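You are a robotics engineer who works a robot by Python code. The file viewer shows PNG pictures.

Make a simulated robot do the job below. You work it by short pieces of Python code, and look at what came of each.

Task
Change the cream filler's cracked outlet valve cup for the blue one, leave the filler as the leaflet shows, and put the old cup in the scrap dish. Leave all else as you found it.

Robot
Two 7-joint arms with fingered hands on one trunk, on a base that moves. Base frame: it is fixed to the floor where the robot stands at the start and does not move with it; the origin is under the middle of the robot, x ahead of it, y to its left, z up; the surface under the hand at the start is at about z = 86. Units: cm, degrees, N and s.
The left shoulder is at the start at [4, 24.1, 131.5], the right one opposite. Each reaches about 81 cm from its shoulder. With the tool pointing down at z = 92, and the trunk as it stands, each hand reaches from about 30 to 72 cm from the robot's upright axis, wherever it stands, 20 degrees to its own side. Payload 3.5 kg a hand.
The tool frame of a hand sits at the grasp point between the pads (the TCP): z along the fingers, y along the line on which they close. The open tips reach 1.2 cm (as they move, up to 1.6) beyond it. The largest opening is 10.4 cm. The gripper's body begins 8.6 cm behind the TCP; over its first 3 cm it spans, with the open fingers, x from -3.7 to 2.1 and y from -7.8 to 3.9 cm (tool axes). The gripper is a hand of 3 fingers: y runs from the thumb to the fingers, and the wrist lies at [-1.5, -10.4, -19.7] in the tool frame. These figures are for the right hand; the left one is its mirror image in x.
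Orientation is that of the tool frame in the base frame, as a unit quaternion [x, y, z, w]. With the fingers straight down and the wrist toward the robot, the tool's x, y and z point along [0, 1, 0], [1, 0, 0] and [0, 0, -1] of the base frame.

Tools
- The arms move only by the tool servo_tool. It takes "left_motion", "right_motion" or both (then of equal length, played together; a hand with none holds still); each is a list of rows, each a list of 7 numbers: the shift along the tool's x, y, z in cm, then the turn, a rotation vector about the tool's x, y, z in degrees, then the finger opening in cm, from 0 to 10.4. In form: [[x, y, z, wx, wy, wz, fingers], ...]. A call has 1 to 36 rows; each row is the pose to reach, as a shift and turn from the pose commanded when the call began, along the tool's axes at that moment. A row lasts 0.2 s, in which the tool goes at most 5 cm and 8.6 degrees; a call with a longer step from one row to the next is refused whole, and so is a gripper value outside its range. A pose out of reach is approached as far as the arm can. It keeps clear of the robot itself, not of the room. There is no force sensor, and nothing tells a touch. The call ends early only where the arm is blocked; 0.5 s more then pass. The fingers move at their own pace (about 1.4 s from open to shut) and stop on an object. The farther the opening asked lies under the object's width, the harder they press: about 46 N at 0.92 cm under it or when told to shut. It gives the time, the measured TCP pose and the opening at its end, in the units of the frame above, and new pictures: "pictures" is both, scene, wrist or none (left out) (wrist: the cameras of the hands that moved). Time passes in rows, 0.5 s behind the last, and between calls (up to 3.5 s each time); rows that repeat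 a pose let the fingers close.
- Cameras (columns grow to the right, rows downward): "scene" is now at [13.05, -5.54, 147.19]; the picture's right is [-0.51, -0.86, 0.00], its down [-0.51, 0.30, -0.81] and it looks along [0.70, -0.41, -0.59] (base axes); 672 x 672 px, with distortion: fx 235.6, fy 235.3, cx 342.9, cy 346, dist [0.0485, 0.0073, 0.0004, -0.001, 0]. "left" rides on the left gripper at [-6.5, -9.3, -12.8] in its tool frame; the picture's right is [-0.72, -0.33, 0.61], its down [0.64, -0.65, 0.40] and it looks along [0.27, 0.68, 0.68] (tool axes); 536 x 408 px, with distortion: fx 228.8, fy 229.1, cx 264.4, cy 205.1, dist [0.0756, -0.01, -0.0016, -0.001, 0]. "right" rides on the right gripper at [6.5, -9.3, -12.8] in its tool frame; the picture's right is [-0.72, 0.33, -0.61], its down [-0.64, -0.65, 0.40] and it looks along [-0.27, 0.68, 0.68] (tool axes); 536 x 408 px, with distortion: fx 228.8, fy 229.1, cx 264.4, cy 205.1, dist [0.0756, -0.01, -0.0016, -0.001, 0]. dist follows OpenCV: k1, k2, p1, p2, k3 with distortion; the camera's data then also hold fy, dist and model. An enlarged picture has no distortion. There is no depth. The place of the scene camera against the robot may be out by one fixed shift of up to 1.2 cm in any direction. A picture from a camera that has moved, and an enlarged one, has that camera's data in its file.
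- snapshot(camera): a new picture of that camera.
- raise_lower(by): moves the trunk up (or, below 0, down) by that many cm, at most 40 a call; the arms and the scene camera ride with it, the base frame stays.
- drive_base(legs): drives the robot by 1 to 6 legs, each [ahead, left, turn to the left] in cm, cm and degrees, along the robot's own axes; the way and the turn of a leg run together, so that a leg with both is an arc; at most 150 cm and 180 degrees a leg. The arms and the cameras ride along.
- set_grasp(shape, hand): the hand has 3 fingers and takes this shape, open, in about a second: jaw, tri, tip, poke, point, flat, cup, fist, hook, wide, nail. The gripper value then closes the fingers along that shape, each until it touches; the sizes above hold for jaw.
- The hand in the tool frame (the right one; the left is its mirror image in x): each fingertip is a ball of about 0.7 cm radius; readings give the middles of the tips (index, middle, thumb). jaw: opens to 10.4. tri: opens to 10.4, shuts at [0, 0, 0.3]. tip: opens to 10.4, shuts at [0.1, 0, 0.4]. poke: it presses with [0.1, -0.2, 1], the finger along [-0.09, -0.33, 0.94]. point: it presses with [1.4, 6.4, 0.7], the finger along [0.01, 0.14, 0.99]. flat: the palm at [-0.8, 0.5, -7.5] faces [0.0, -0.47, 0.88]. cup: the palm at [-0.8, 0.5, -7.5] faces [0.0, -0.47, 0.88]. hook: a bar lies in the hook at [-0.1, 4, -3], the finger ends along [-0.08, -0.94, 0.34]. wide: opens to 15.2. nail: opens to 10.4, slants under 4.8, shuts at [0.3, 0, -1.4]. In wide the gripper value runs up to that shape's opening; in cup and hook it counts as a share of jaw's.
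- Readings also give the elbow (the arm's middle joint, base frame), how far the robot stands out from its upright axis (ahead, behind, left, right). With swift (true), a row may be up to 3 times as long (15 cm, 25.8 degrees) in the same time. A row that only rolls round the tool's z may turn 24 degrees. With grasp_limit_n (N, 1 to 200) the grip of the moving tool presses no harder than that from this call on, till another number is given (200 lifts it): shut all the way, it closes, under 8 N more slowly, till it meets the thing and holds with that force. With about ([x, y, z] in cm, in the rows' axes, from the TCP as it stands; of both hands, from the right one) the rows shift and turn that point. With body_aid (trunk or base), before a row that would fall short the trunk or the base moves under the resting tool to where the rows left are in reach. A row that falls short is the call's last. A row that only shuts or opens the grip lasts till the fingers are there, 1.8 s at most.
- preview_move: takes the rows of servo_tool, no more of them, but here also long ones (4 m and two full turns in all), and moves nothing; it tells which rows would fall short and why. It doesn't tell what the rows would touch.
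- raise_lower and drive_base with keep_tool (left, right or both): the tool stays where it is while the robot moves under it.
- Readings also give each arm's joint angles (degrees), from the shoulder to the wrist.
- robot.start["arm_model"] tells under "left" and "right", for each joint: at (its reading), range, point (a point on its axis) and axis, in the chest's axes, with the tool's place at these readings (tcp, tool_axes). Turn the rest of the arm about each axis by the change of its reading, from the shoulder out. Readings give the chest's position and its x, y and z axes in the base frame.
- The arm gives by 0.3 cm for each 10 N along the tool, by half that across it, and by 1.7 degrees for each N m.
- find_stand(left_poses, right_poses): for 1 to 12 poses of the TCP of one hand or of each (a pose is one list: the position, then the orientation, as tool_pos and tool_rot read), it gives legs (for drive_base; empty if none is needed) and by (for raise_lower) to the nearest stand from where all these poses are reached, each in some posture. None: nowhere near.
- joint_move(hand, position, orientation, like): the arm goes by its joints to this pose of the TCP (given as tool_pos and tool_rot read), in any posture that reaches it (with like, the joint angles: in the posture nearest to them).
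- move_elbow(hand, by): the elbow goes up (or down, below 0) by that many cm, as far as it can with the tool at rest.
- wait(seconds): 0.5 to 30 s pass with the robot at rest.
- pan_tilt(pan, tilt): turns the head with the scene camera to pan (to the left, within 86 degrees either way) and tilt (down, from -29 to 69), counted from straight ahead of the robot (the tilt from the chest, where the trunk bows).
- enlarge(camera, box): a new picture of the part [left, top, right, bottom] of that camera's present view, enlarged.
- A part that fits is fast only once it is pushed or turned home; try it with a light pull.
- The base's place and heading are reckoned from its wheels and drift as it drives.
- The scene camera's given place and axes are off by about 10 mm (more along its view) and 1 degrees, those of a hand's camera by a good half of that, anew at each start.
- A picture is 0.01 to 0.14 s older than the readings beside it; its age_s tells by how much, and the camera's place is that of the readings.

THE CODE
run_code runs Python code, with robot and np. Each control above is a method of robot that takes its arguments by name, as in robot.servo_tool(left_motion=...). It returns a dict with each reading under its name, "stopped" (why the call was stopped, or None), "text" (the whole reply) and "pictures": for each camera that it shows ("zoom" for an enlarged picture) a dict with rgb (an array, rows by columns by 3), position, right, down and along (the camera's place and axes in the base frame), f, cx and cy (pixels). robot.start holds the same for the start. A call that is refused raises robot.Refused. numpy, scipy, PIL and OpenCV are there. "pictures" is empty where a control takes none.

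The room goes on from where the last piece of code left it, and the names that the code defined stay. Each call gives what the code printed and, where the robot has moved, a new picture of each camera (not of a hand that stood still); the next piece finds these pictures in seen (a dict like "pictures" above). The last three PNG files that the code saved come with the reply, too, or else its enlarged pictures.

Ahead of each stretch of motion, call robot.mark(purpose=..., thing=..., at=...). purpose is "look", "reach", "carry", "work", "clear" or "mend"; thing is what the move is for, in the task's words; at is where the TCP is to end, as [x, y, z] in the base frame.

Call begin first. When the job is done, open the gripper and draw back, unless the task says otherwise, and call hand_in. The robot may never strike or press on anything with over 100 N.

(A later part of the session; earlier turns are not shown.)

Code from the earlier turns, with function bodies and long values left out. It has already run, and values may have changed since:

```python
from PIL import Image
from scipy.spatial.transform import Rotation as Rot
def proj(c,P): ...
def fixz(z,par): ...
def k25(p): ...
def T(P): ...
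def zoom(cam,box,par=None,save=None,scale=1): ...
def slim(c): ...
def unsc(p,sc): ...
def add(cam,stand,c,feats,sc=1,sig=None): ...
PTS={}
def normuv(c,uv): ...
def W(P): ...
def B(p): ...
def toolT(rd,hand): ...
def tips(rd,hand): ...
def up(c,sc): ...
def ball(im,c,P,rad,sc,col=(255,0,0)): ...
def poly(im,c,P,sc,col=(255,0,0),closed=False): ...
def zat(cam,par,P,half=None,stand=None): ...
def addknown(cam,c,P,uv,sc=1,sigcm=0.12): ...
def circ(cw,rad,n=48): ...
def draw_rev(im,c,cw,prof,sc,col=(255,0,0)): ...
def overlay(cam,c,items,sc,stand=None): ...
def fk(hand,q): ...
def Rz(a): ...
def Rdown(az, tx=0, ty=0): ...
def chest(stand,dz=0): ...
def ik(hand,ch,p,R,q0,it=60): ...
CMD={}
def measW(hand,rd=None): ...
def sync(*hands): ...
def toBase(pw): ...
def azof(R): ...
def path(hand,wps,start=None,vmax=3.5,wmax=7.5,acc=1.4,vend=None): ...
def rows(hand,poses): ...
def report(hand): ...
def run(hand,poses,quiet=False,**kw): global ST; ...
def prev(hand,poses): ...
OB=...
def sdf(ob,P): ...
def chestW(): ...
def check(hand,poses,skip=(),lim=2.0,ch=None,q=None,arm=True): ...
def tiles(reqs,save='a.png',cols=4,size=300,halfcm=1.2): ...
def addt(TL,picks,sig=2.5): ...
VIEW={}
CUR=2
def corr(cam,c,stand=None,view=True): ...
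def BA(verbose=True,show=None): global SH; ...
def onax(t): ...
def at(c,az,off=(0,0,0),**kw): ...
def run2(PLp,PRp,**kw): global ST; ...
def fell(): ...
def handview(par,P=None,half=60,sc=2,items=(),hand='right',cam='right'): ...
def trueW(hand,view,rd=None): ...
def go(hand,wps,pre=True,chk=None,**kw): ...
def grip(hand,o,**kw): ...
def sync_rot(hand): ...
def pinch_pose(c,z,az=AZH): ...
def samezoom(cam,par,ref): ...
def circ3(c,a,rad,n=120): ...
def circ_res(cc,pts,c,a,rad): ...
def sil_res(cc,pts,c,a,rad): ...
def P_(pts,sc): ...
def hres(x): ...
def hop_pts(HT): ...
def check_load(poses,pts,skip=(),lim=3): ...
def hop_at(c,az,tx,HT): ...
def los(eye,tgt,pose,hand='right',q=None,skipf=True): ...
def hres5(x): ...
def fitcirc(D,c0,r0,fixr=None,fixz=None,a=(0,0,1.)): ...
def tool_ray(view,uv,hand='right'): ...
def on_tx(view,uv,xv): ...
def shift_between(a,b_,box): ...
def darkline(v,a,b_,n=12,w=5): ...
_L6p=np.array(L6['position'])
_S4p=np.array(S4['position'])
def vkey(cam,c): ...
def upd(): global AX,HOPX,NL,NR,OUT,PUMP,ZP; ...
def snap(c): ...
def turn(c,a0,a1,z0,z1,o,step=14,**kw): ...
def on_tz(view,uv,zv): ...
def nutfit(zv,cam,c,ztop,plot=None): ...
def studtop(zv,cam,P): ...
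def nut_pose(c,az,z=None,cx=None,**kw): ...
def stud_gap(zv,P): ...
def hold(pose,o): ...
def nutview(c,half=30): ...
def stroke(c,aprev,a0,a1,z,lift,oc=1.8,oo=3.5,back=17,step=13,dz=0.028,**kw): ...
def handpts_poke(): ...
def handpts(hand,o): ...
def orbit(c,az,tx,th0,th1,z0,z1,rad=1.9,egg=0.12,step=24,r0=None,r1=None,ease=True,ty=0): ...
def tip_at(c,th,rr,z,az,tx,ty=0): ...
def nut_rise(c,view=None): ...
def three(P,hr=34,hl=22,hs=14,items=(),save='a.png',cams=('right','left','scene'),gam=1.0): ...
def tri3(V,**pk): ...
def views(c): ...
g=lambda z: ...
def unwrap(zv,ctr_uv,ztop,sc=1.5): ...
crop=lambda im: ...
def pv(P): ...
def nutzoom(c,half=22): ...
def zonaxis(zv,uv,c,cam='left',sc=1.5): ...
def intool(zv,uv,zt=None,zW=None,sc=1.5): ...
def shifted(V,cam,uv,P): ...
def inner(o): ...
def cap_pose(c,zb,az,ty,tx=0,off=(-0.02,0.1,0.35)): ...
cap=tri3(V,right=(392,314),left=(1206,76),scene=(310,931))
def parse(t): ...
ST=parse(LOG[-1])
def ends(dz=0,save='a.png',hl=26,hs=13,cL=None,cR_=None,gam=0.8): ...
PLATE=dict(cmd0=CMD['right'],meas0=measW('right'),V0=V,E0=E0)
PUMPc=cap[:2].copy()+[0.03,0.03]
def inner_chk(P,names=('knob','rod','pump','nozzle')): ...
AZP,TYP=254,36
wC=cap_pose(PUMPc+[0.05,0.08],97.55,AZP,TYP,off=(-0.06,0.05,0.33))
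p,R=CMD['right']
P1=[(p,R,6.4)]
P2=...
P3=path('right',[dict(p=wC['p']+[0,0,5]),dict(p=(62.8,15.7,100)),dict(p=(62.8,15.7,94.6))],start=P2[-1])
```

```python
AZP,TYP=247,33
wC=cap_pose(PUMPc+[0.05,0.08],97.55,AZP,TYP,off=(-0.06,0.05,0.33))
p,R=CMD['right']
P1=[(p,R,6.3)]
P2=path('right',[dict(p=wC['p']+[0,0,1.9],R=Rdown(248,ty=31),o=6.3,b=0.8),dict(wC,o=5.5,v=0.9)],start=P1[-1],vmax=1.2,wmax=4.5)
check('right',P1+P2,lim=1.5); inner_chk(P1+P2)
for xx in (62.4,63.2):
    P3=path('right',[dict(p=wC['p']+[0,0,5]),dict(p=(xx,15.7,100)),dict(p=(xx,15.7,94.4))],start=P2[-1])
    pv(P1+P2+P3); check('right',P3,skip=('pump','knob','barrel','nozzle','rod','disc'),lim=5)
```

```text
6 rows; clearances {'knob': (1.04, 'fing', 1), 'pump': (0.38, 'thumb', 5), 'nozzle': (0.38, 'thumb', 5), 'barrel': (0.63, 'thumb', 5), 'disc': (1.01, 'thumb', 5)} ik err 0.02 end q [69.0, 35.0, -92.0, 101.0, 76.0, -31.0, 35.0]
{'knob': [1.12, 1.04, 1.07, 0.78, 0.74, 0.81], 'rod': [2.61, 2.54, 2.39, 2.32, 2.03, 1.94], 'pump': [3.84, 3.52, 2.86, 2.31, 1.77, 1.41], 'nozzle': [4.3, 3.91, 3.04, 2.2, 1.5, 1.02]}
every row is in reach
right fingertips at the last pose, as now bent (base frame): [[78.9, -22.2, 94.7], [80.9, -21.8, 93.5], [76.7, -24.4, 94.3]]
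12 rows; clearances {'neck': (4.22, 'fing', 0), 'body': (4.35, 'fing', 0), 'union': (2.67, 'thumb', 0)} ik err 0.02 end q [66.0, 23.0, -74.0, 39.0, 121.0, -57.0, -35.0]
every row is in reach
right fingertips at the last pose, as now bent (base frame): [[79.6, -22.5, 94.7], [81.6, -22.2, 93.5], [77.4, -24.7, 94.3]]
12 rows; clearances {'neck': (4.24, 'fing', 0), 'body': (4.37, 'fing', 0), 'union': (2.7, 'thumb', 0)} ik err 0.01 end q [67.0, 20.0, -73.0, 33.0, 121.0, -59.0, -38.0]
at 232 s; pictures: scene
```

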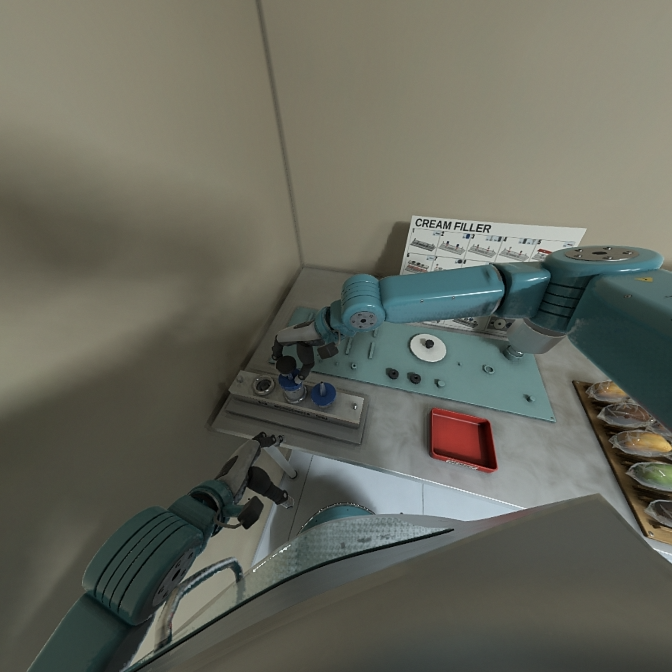

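```python
robot.mark(purpose='mend',thing='top plate (by the pump barrel)',at=toBase(wC['p']))
run('right',P1+P2,grasp_limit_n=46)
print(ST['right_fingertips'])
V=three(np.array([*PUMPc,99]),hr=85,hl=60,hs=34,gam=0.8)
```

```text
>> ["right joints allow a turn about the tool's z of: [170.0, 0.0]"]
right t=234.5 tcp [41.62 20.51 97.88] az 247.0 err [-0.21  0.07  0.02] rot [-0.28 -0.37  0.01] open 5.45 elbow [ 49. -21. 120.] q [69.0, 35.0, -92.0, 101.0, 75.0, -31.0, 35.0] stopped None
[[0.58, 3.45, 0.37], [-1.05, 3.43, 0.38], [-0.06, -3.47, 0.31]]
at 235 s; pictures: scene, right, a.png
```

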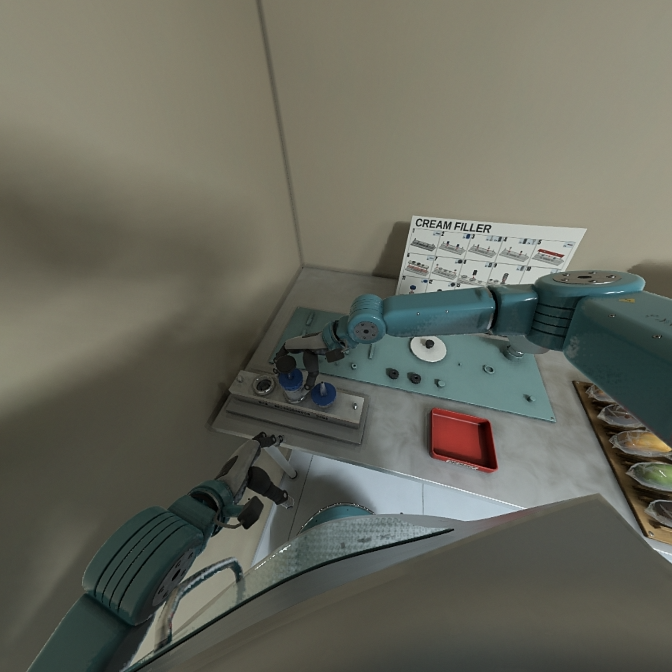

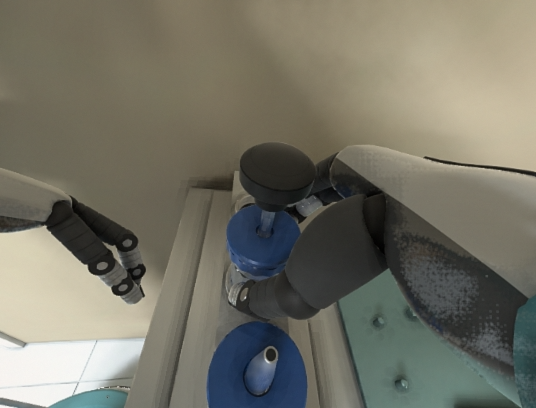

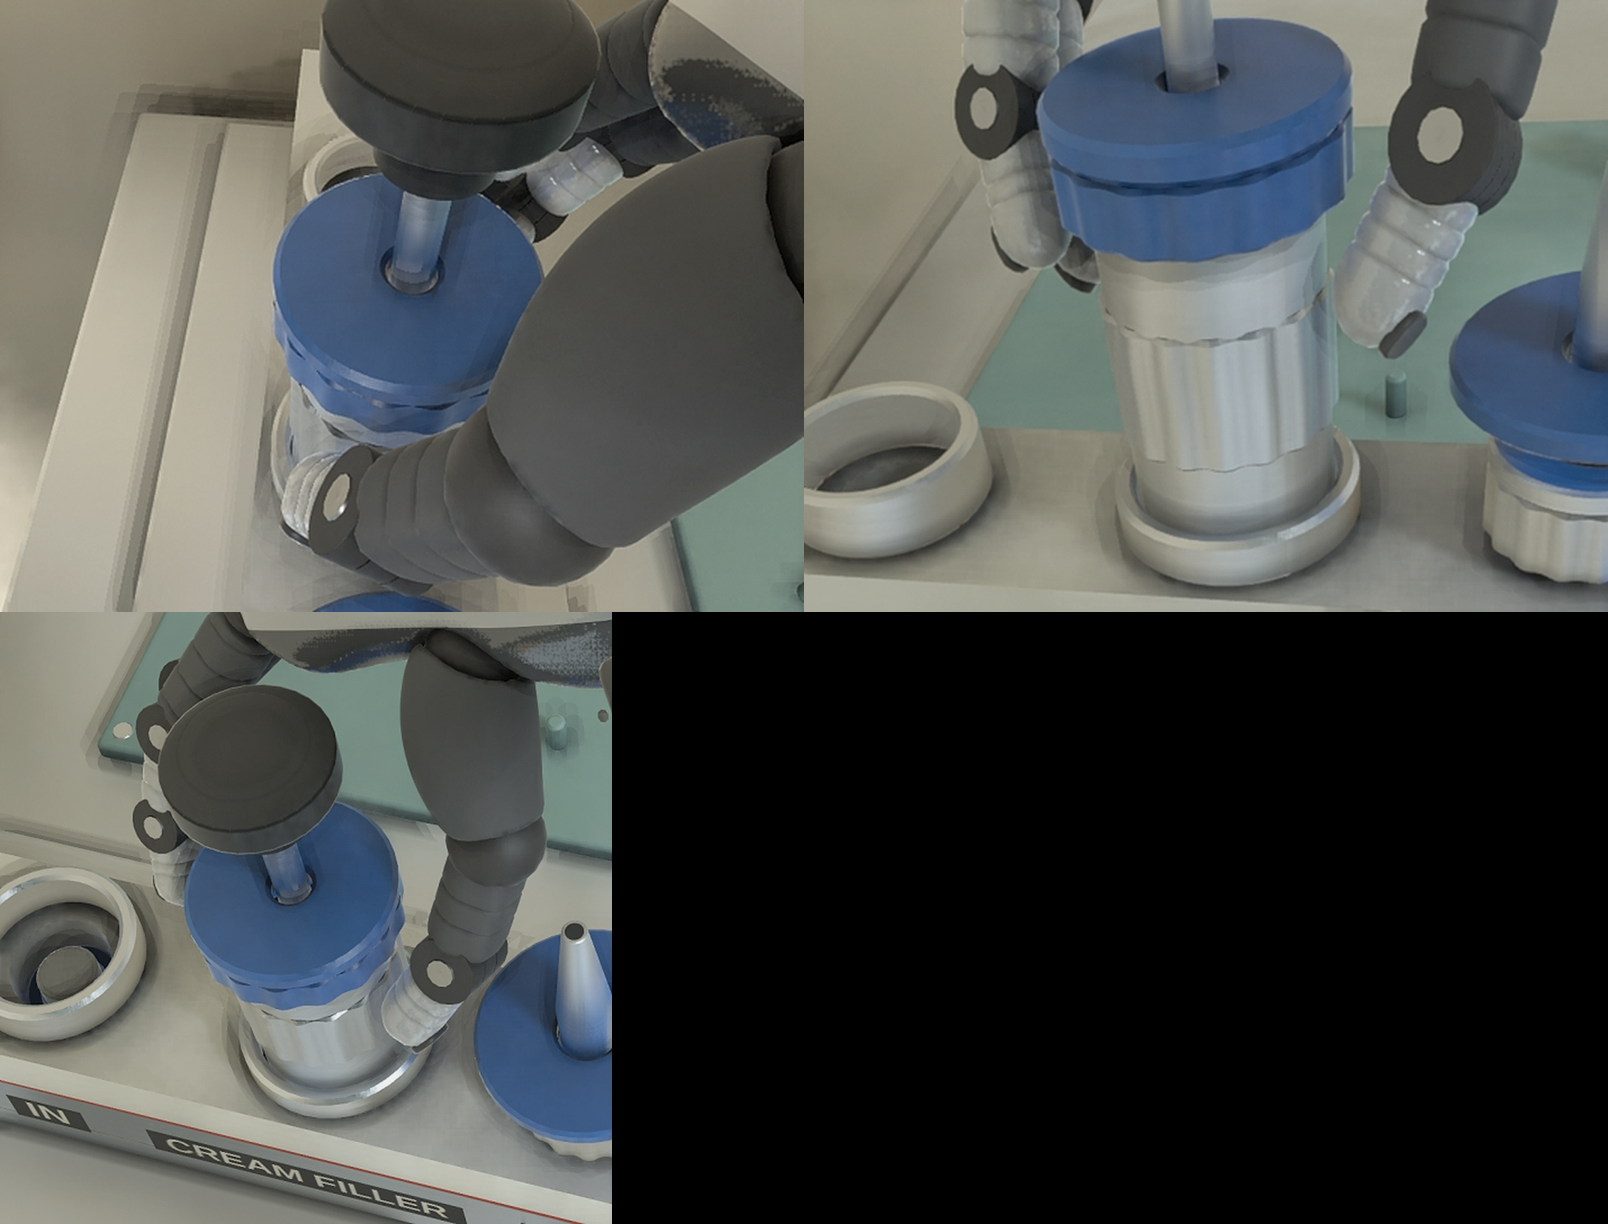

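```python
cap=tri3(V,right=(412,268),left=(1192,77),scene=(290,885))
th=tri3(V,left=(1378,306),scene=(411,1020),right=(317,495))
pm,Rm=measW('right'); ft=np.array(ST['right_fingertips']); print(ft@Rm.T+pm, pm)
t=intool(V['right'][2],(412,268),zW=cap[2]); upv=Rm.T@[0,0,1.]
for tt in (t,(cap-pm)@Rm): print('cap',tt,'axis at tip level',tt-upv*(tt[2]-0.33)/upv[2],'depth',(tt[2]-0.33)/upv[2])
```

```text
tri [ 41.72  20.49 100.34] [0.03, 0.03, 0.02]
tri [40.2  17.41 97.66] [0.01, 0.01, 0.01]
[[42.34 23.95 97.87]
 [43.59 23.4  96.99]
 [40.16 17.36 97.59]] [41.62 20.51 97.88]
cap [ 1.22 -0.   -2.14] axis at tip level [-0.36  0.    0.33] depth 2.9333198799732485
cap [ 1.24  0.02 -2.13] axis at tip level [-0.33  0.03  0.33] depth 2.9159039516262886
at 235 s; pictures: none, as the robot has not moved
```

```python
p,R=CMD['right']; u=np.array([np.cos(np.radians(337)),np.sin(np.radians(337)),0]); p=p+u*0.12+[0,0,-0.12]
run('right',[(p,R,4.9),(p,R,2.6)])
print(ST['right_fingertips'])
PLATE.update(cmd0=CMD['right'],meas0=measW('right'))
V=three(np.array([*PUMPc,99]),hr=85,hl=60,hs=34,gam=0.8); PLATE['V0']=V
```

```text
>> ["right joints allow a turn about the tool's z of: [170.0, 0.0]"]
right t=236.0 tcp [41.89 20.05 97.55] az 247.0 err [-0.06 -0.35 -0.19] rot [-0.51  0.13  0.03] open 2.91 elbow [ 49. -21. 120.] q [68.0, 35.0, -92.0, 101.0, 76.0, -31.0, 34.0] stopped None
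[[1.04, 2.29, 0.33], [-1.18, 2.35, 0.26], [0.03, -2.24, 0.26]]
at 236 s; pictures: scene, right, a.png
```

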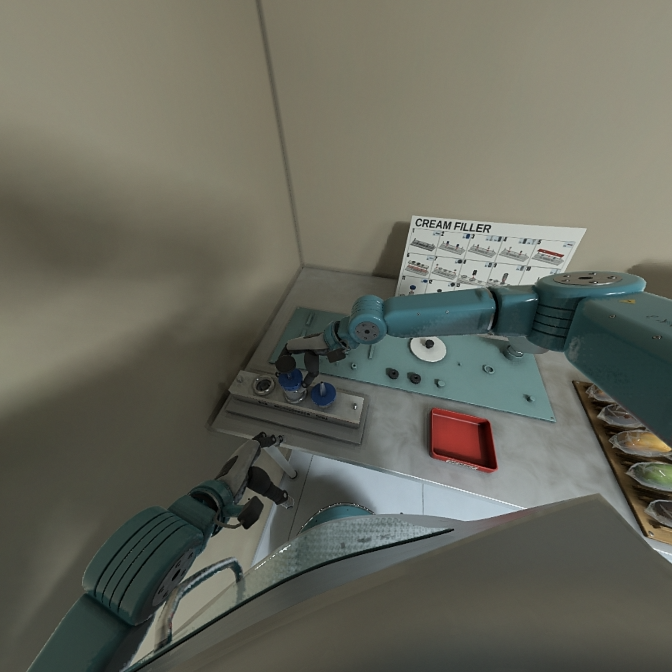

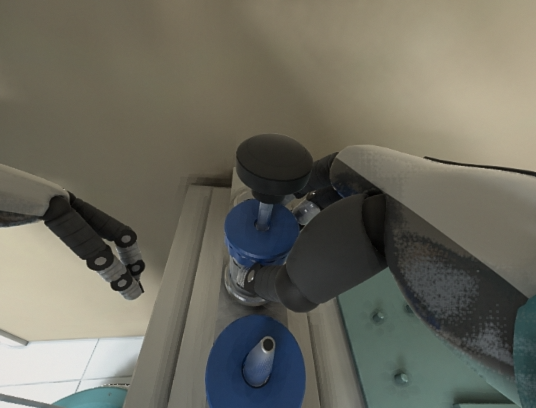

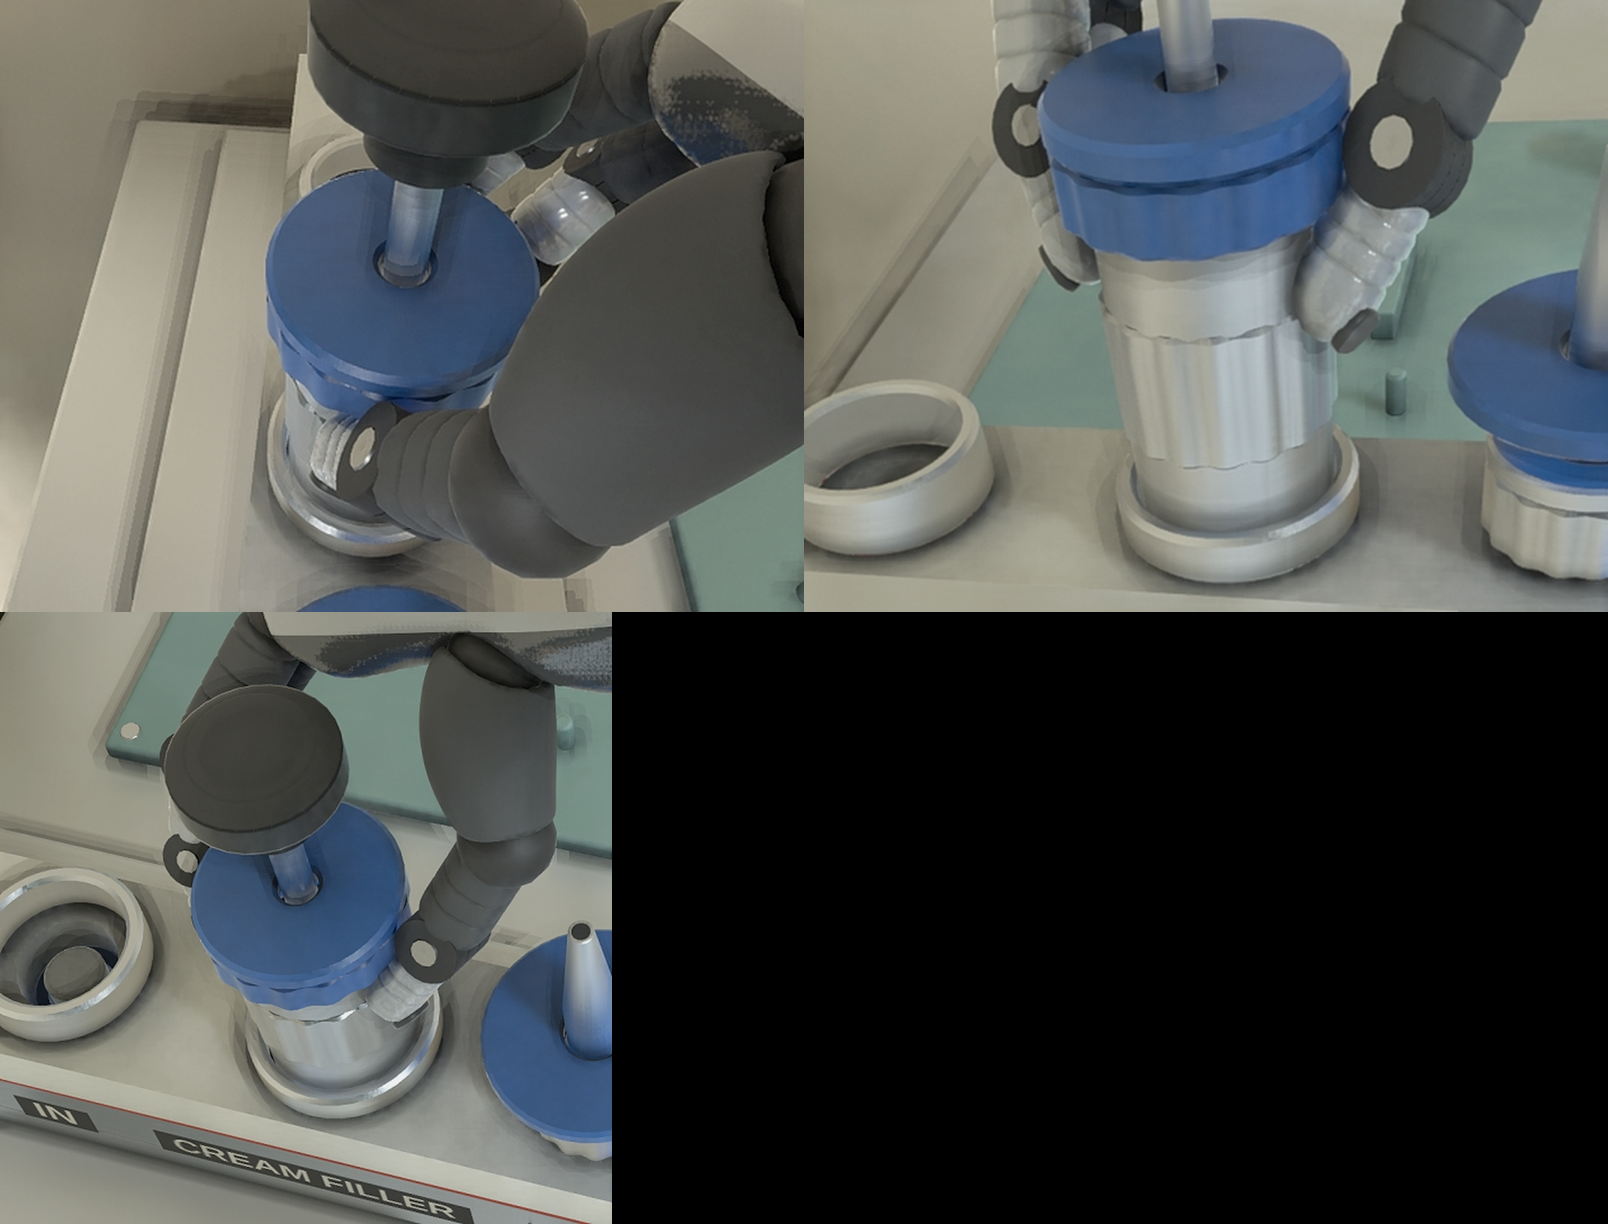

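```python
p,R=CMD['right']; p=p+[-0.05,-0.25,0]
robot.mark(purpose='carry',thing='top plate',at=toBase((62.8,15.7,94.6)))
run('right',[(p+[0,0,dz],R,2.6) for dz in (0.0,0.2,0.45,0.75,1.0)])
print(ST['right_fingertips'])
E1=ends(0.5,'b.png'); V=three(np.array([*PUMPc,99]),hr=85,hl=60,hs=34,gam=0.8,save='c.png')
```

```text
>> ["right joints allow a turn about the tool's z of: [180.0, 0.0]"]
right t=237.5 tcp [41.86 20.06 98.21] az 246.9 err [-0.04 -0.09 -0.53] rot [-0.18 -0.23 -0.05] open 2.68 elbow [ 49. -21. 121.] q [69.0, 36.0, -92.0, 102.0, 76.0, -32.0, 36.0] stopped None
[[0.71, 2.32, 0.34], [-1.16, 2.29, 0.23], [-0.28, -2.33, 0.4]]
at 238 s; pictures: scene, right, b.png, c.png
```

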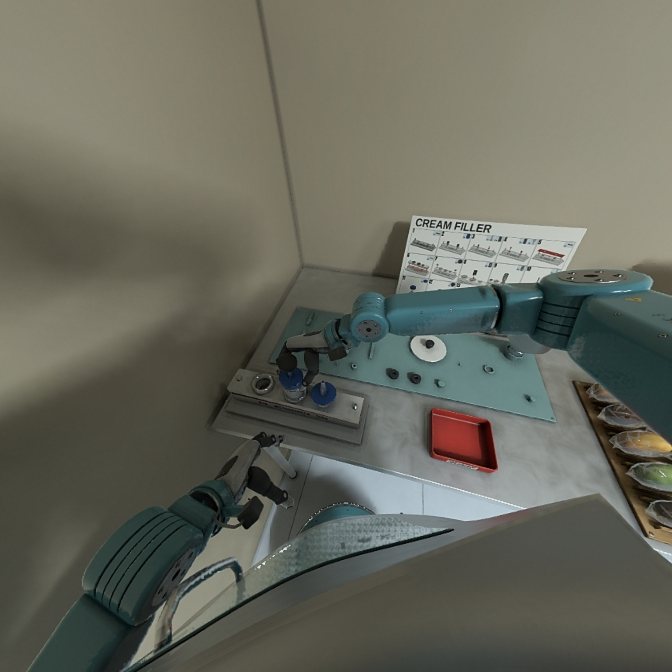

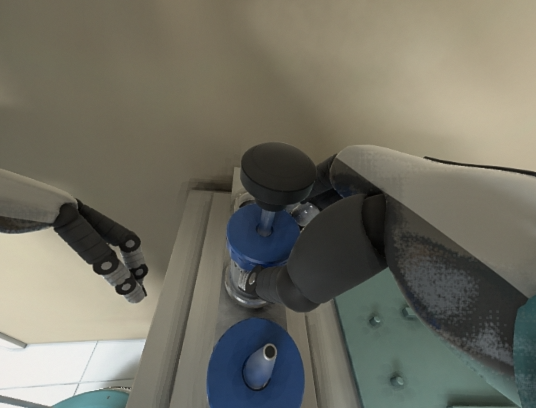

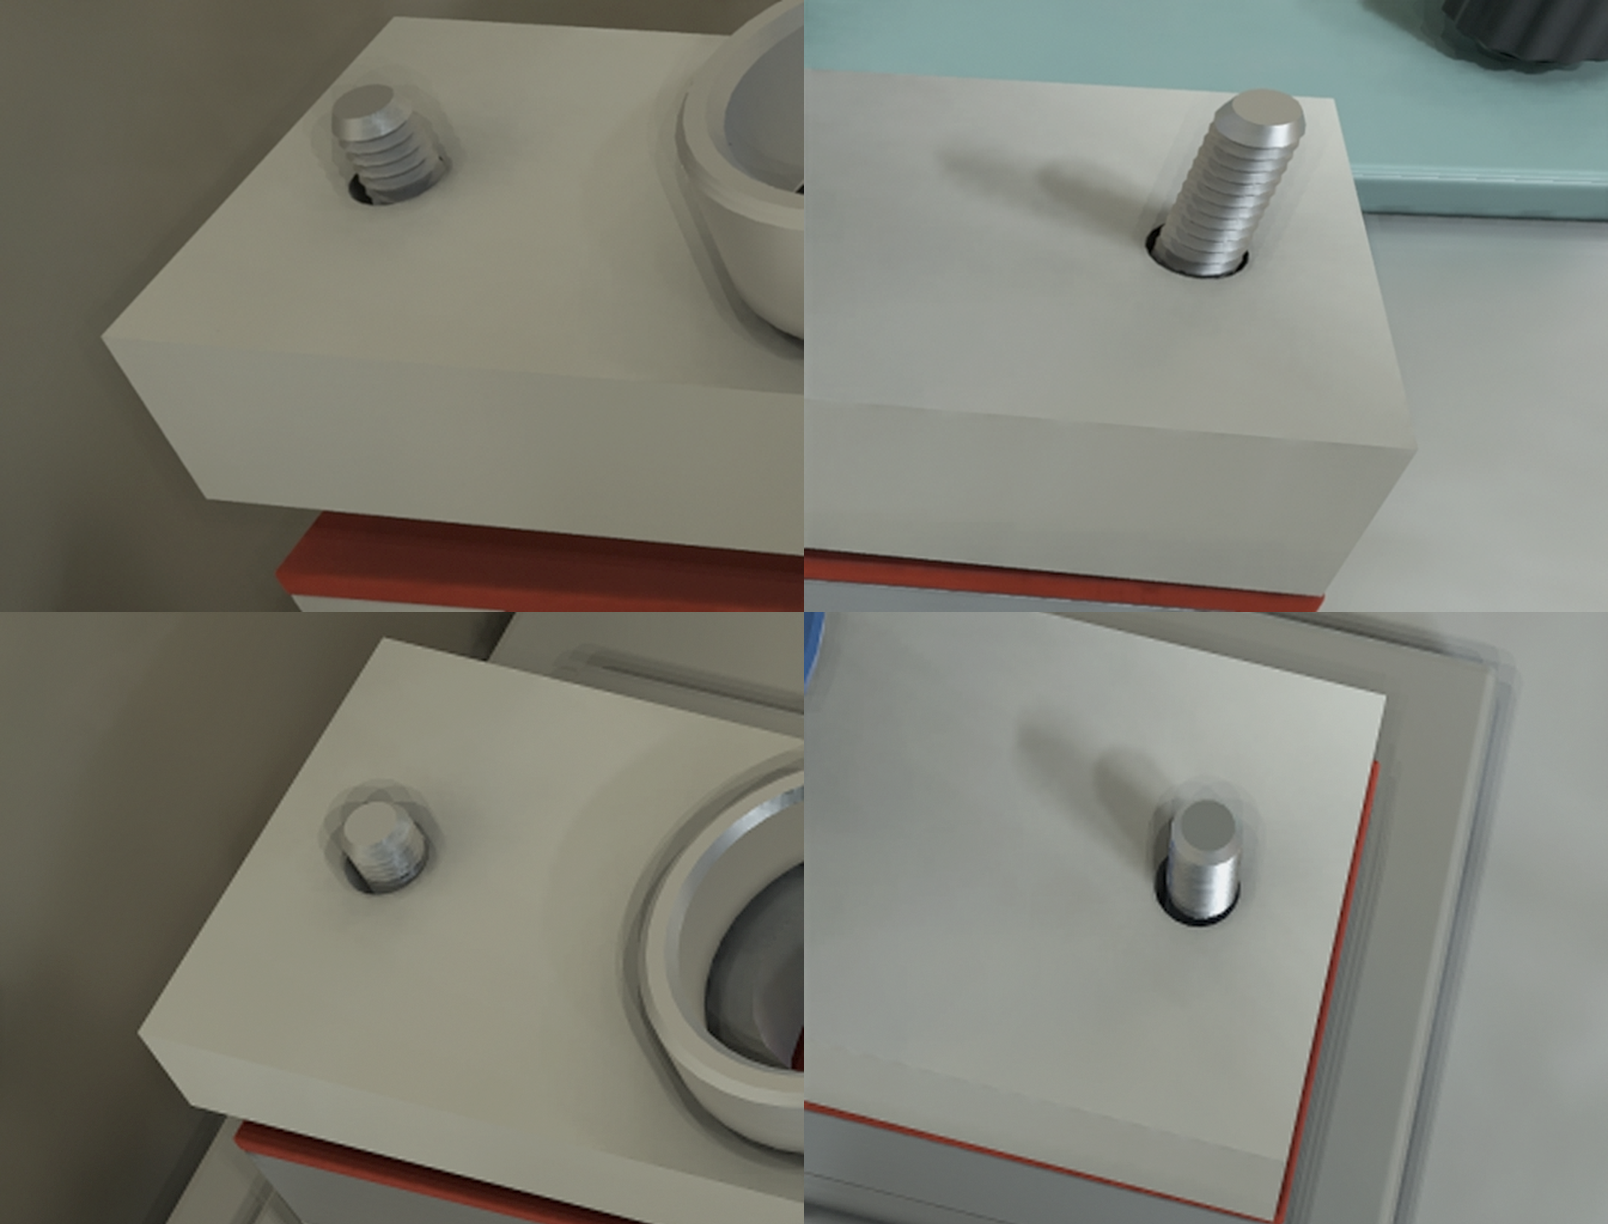

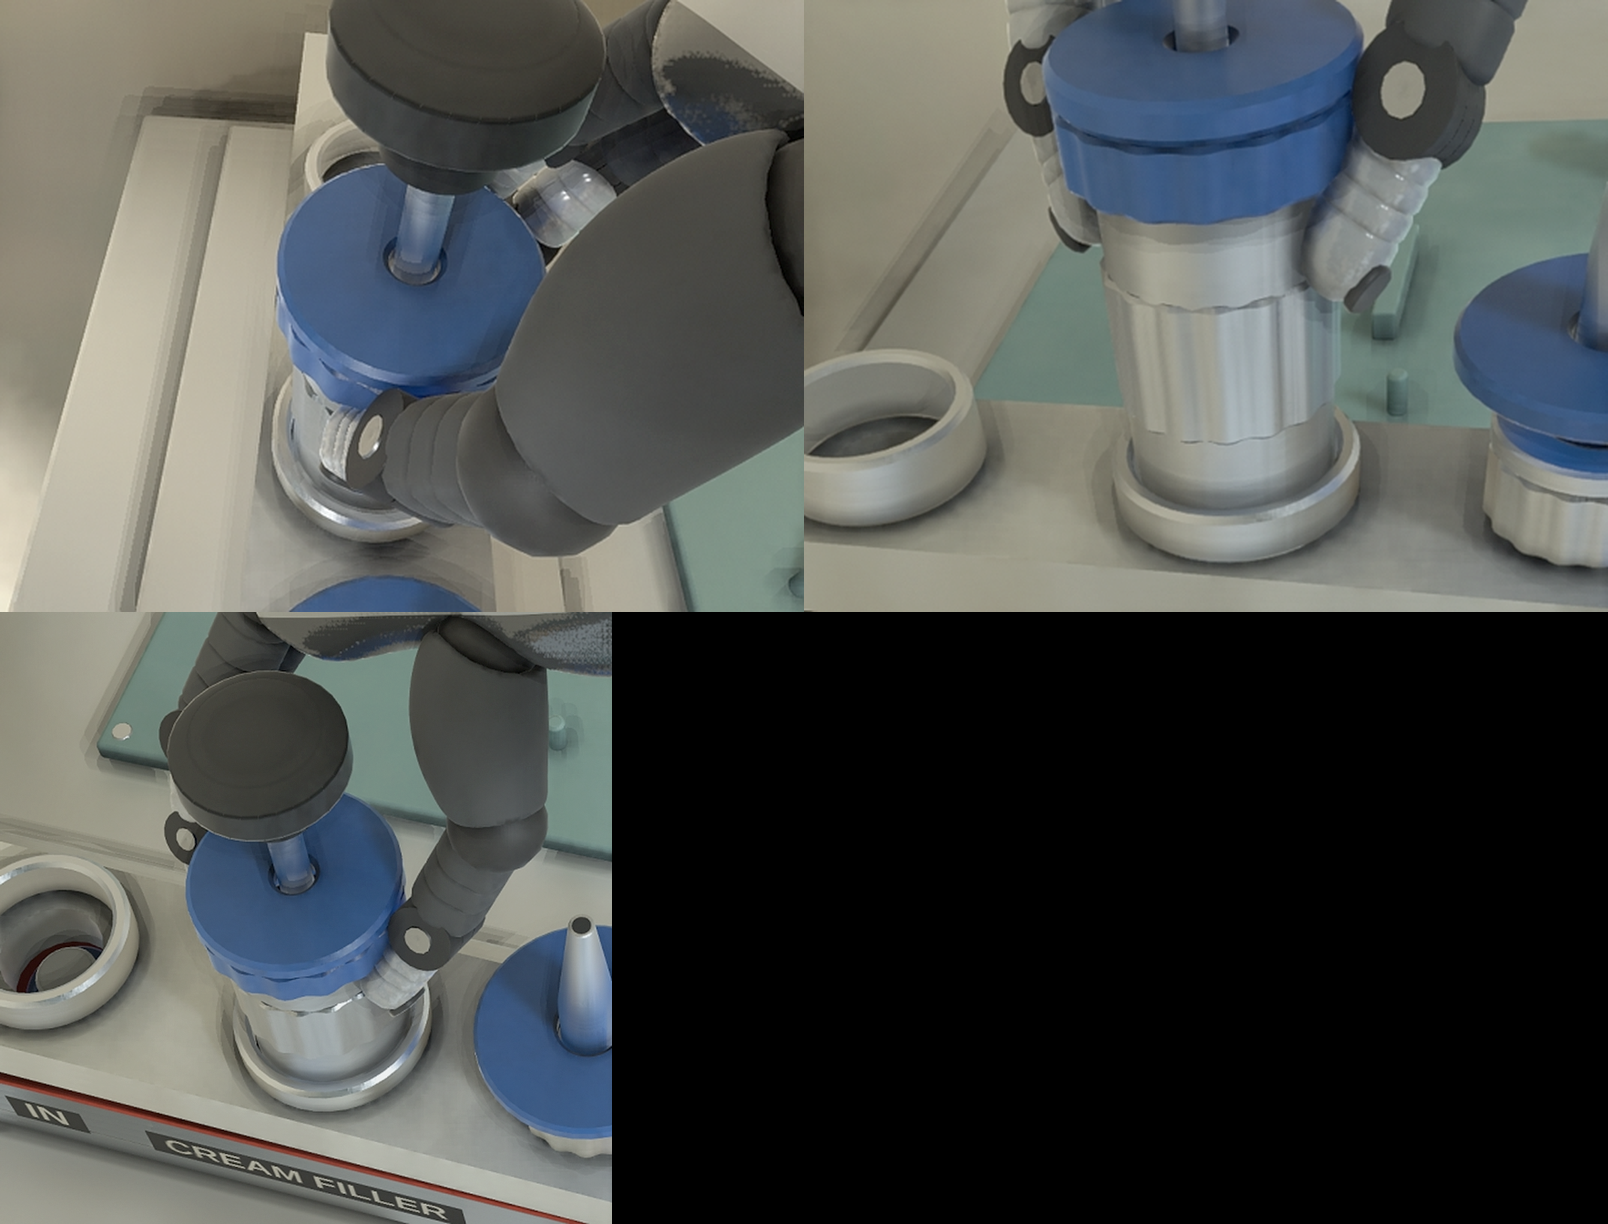

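```python
from scipy.optimize import least_squares
pk0={'FL':dict(leftL=(136,400),sceneL=(177,1048)),'BL':dict(leftL=(411,74),sceneL=(415,654)),'FLb':dict(leftL=(240,552),sceneL=(231,1120)),'hL':dict(leftL=(416,236),sceneL=(420,872)),
     'FR':dict(leftR=(1441,426),sceneR=(1316,1138)),'BR':dict(leftR=(1361,71),sceneR=(1413,673)),'FRb':dict(leftR=(1353,571),sceneR=(1306,1199)),'hR':dict(leftR=(1221,229),sceneR=(1226,866)),
     'sL':dict(leftL=(337,79),sceneL=(372,803)),'sR':dict(leftR=(1284,79),sceneR=(1227,803))}
PM={}
for n,pk in pk0.items(): print(n,end=' '); PM[n]=tri3(PLATE['E0'],**pk)
PC=np.array([*((PM['sL']+PM['sR'])[:2]/2),(PM['FLb'][2]+PM['FRb'][2])/2])
def plate_pose(E,picks,x0=np.zeros(6)):
    def T(x,P): return PC+Rot.from_rotvec(np.radians(x[3:])).apply(P-PC)+x[:3]
    def res(x): return np.concatenate([(proj(E[v][0],B(T(x,PM[n])))-E[v][1](uv))*1.5 for v,d in picks.items() for n,uv in d.items()])
    s=least_squares(res,x0,loss='soft_l1',f_scale=3); x=s.x
    print('shift',x[:3],'rot',x[3:],'rms px',np.sqrt((s.fun**2).mean()).round(1),'max',np.abs(s.fun).max().round(1))
    for n in 'LR':
        hb=np.array([*PM['h'+n][:2],PC[2]]); q=T(x,hb); print(' hole',n,'lower end vs stud top',q-PM['s'+n])
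    return x
x=plate_pose(E1,dict(leftL=dict(FL=(101,336),BL=(394,16),FLb=(207,498)),leftR=dict(FR=(1418,449),BR=(1334,99),FRb=(1322,597)),sceneL=dict(FL=(138,1032),BL=(384,637),FLb=(191,1104)),sceneR=dict(FR=(1285,1161),BR=(1386,695))))
```

```text
FL tri [39.51 36.36 92.7 ] [0.01, 0.01]
BL tri [45.09 36.14 92.73] [0.01, 0.01]
FLb tri [39.49 36.35 90.92] [0.0, 0.0]
hL tri [42.28 34.68 92.68] [0.02, 0.02]
FR tri [38.41  4.76 92.75] [0.01, 0.01]
BR tri [43.93  4.57 92.8 ] [0.02, 0.02]
FRb tri [38.36  4.76 90.99] [0.02, 0.02]
hR tri [41.23  6.26 92.76] [0.01, 0.01]
sL tri [42.29 34.66 94.33] [0.02, 0.02]
sR tri [41.25  6.32 94.36] [0.0, 0.0]
shift [0.03 0.16 0.59] rot [ 1.33  0.34 -0.32] rms px 7.1 max 15.7
 hole L lower end vs stud top [ 0.1   0.18 -2.45]
 hole R lower end vs stud top [-0.08  0.1  -3.14]
at 238 s; pictures: none, as the robot has not moved
```

```python
pk1={'FL':dict(leftL=(101,336),sceneL=(138,1032)),'BL':dict(leftL=(394,16),sceneL=(384,637)),'FLb':dict(leftL=(207,498),sceneL=(191,1104)),
     'FR':dict(leftR=(1418,449),sceneR=(1285,1161)),'BR':dict(leftR=(1334,99),sceneR=(1386,695)),
     'sL':dict(leftL=(368,101),sceneL=(369,825)),'sR':dict(leftR=(1264,107),sceneR=(1208,826))}
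for n,pk in pk1.items(): q=tri3(E1,**pk); print(n,q-PM[n])
```

```text
tri [39.42 36.2  93.94] [0.04, 0.04]
FL [-0.09 -0.16  1.23]
tri [44.96 36.   93.88] [0.03, 0.03]
BL [-0.13 -0.14  1.15]
tri [39.4  36.24 92.17] [0.05, 0.05]
FLb [-0.09 -0.11  1.25]
tri [38.3   4.93 93.08] [0.05, 0.05]
FR [-0.11  0.17  0.34]
tri [43.85  4.71 93.02] [0.04, 0.04]
BR [-0.08  0.14  0.22]
tri [42.19 34.46 94.6 ] [0.07, 0.07]
sL [-0.11 -0.19  0.28]
tri [41.21  6.37 94.56] [0.06, 0.06]
sR [-0.05  0.05  0.2 ]
at 238 s; pictures: none, as the robot has not moved
```

```python
for k in ('leftL','sceneL'):
    a_,b_=PLATE['E0'][k][2],E1[k][2]; print(k,a_['position'],b_['position'],vkey(k[:-1],a_),vkey(k[:-1],b_))
print(VIEW[('left',0.,0.,0.)],VIEW[('scene',0.,0.,0.)])
print([l for l in ST['text'].split('\n') if l.startswith(('trunk','chest','left_tool'))])
```

```text
leftL [ 39.64  -6.17 107.88] [ 39.84  -6.24 107.92] ('left', 0.0, 0.0, 0.0) ('left', 0.0, 0.0, 0.0)
sceneL [ 33.59 -15.33 144.37] [ 33.67 -15.33 144.36] ('scene', 0.0, 0.0, 0.0) ('scene', 0.0, 0.0, 0.0)
[ 0.    0.    0.    0.04 -0.04 -0.04] [-0.    0.    0.    0.03 -0.02 -0.03]
['left_tool_pos: [46.42, -6.46, 92.17]', 'left_tool_rot: [0.614, 0.738, -0.24, 0.144]', 'trunk travel left (down, up): [-41.1, 34.3]', 'chest position: [23.14, -13.62, 131.58]', 'chest axes: [[0.9964, 0.0626, -0.0568], [-0.0627, 0.998, 0.0002], [0.0567, 0.0033, 0.9984]]']
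at 238 s; pictures: none, as the robot has not moved
```

```python
LVn=snap('left'); SVn=snap('scene')
TL=tiles([('left',LVn,n) for n in ('studR','studL','baseFR','pinS','leafBL')]+[('scene',SVn,n) for n in ('studR','studL','baseFR','baseFL','pinS','ringP','cup','rivFR','rivBL','pegR')],cols=5)
print({n:W(PTS[n]) for n in ('studR','studL','baseFR','baseFL','pinS','ringP','cup','rivFR','rivBL','pegR','leafBL')})
Image.fromarray(LVn['rgb']).resize((1072,816),Image.LANCZOS).save('b.png')
```

```text
{'studR': array([41.29,  6.32, 94.34]), 'studL': array([42.3 , 34.67, 94.33]), 'baseFR': array([35.33,  3.85, 87.53]), 'baseFL': array([36.43, 37.53, 87.53]), 'pinS': array([55.32, 13.81, 88.13]), 'ringP': array([55.23,  8.83, 88.35]), 'cup': array([70.56, 10.7 , 89.74]), 'rivFR': array([ 51.52, -39.84,  87.02]), 'rivBL': array([75.4 , 32.21, 87.02]), 'pegR': array([ 55.36, -36.11,  88.17]), 'leafBL': array([77.96,  0.44, 86.69])}
at 238 s; pictures: a.png, b.png
```

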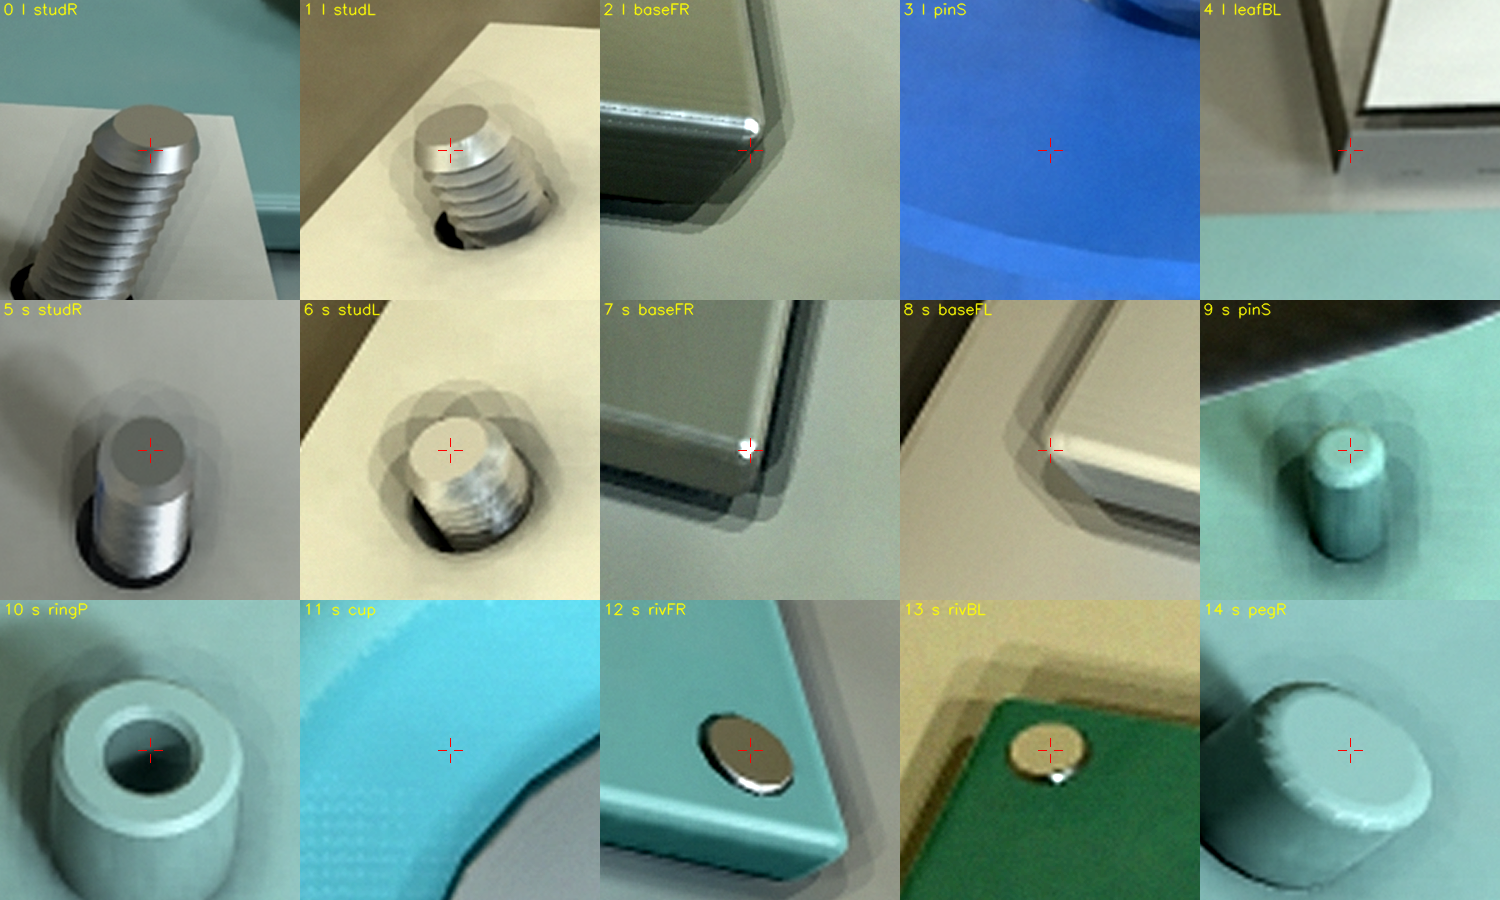

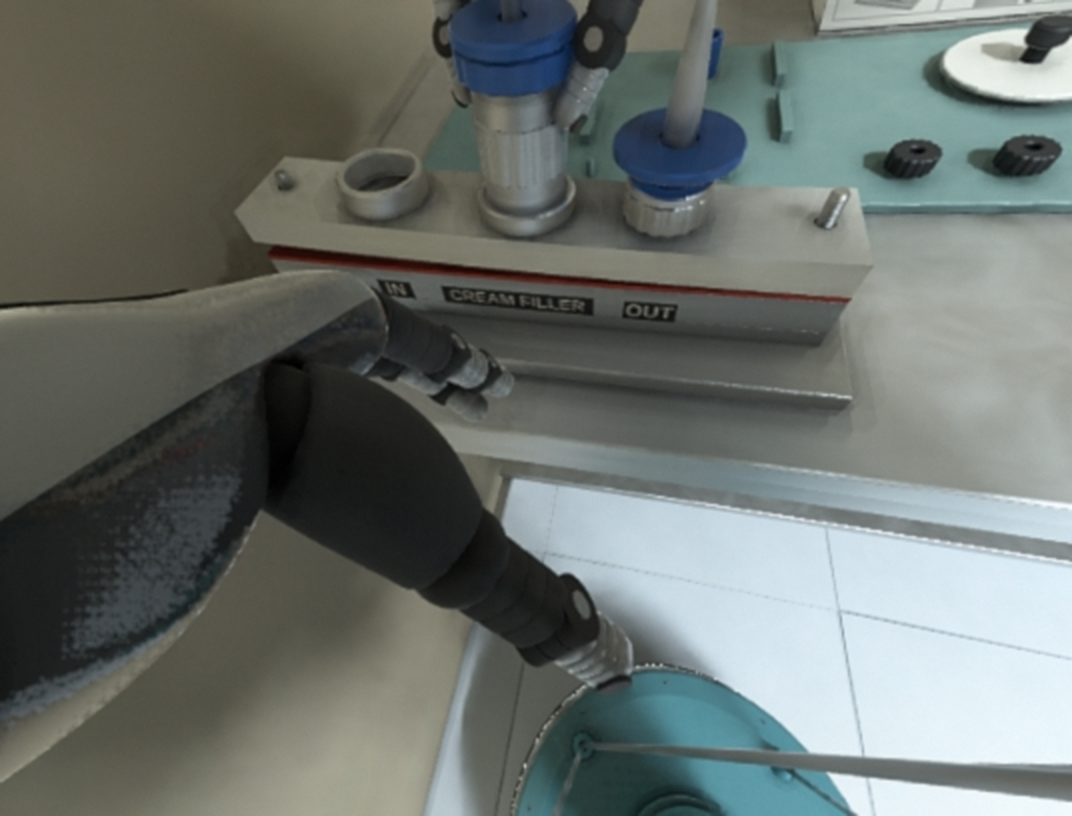

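```python
for v,a_,b_ in (('leftL',(337,79),(368,101)),('leftR',(1284,79),(1264,107)),('sceneL',(372,803),(369,825)),('sceneR',(1227,803),(1208,826))):
    A,Bq=PLATE['E0'][v],E1[v]; print(v,np.round((normuv(A[2],A[1](a_))-normuv(Bq[2],Bq[1](b_)))*1000,2))
corr0=corr
PIN={c:{k:PLATE['E0'][c+'L'][0][k] for k in ('position','right','down','along')} for c in ('left','scene')}
def corr(cam,c,stand=None,view=True):
    if cam in PIN and view and (stand is None or stand==CUR) and np.linalg.norm(c['position']-(_L6p if cam=='left' else _S4p))<0.8:
        o=dict(c); o.update(PIN[cam]); return o
    return corr0(cam,c,stand,view)
def recor(E): return {k:(corr(k.rstrip('LR'),v[2]),v[1],v[2]) for k,v in E.items()}
E1=recor(E1)
for n in ('sL','sR'): q=tri3(E1,**pk1[n]); print(n,q-PM[n])
x=plate_pose(E1,dict(leftL=dict(FL=(101,336),BL=(394,16),FLb=(207,498)),leftR=dict(FR=(1418,449),BR=(1334,99),FRb=(1322,597)),sceneL=dict(FL=(138,1032),BL=(384,637),FLb=(191,1104)),sceneR=dict(FR=(1285,1161),BR=(1386,695))))
```

```text
leftL [ 0.86 -0.31]
leftR [-0.52 -0.73]
sceneL [ 0.62 -0.44]
sceneR [-0.18 -0.63]
tri [42.26 34.66 94.34] [0.03, 0.03]
sL [-0.04  0.01  0.01]
tri [41.22  6.31 94.36] [0.0, 0.0]
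sR [-0.03 -0.01 -0.  ]
shift [-0.08  0.13  0.49] rot [ 1.55  0.56 -0.09] rms px 1.5 max 3.7
 hole L lower end vs stud top [-0.06  0.15 -2.5 ]
 hole R lower end vs stud top [-0.13  0.07 -3.29]
at 238 s; pictures: none, as the robot has not moved
```

```python
def moved(pose,piv,rot,shift,f=1.0,fr=None):
    Q=Rot.from_rotvec(np.radians(rot)*(f if fr is None else fr)).as_matrix(); return (piv+Q@(pose[0]-piv)+np.array(shift,float)*f,Q@pose[1])
c0=CMD['right']; piv=PC+x[:3]
P=[]
for fr,dz in ((0.35,0.3),(0.75,0.7),(1,1.2),(1,1.6)):
    p_,R_=moved(c0,piv,[-2.0,-0.5,0],[0.07,-0.12,0],fr); P.append((p_+[0,0,dz],R_,2.6))
run('right',P); print(ST['right_fingertips'])
E2=ends(1.8,'b.png')
```

```text
>> ["right joints allow a turn about the tool's z of: [170.0, -10.0]"]
right t=239.6 tcp [ 41.69  20.25 100.39] az 247.3 err [-0.22 -0.03  0.04] rot [ 0.01 -0.4   0.3 ] open 3.01 elbow [ 50. -21. 122.] q [72.0, 36.0, -91.0, 104.0, 75.0, -36.0, 39.0] stopped None
[[0.47, 2.31, 0.41], [-1.23, 2.35, 0.37], [-0.13, -2.28, 0.29]]
at 240 s; pictures: scene, right, b.png
```

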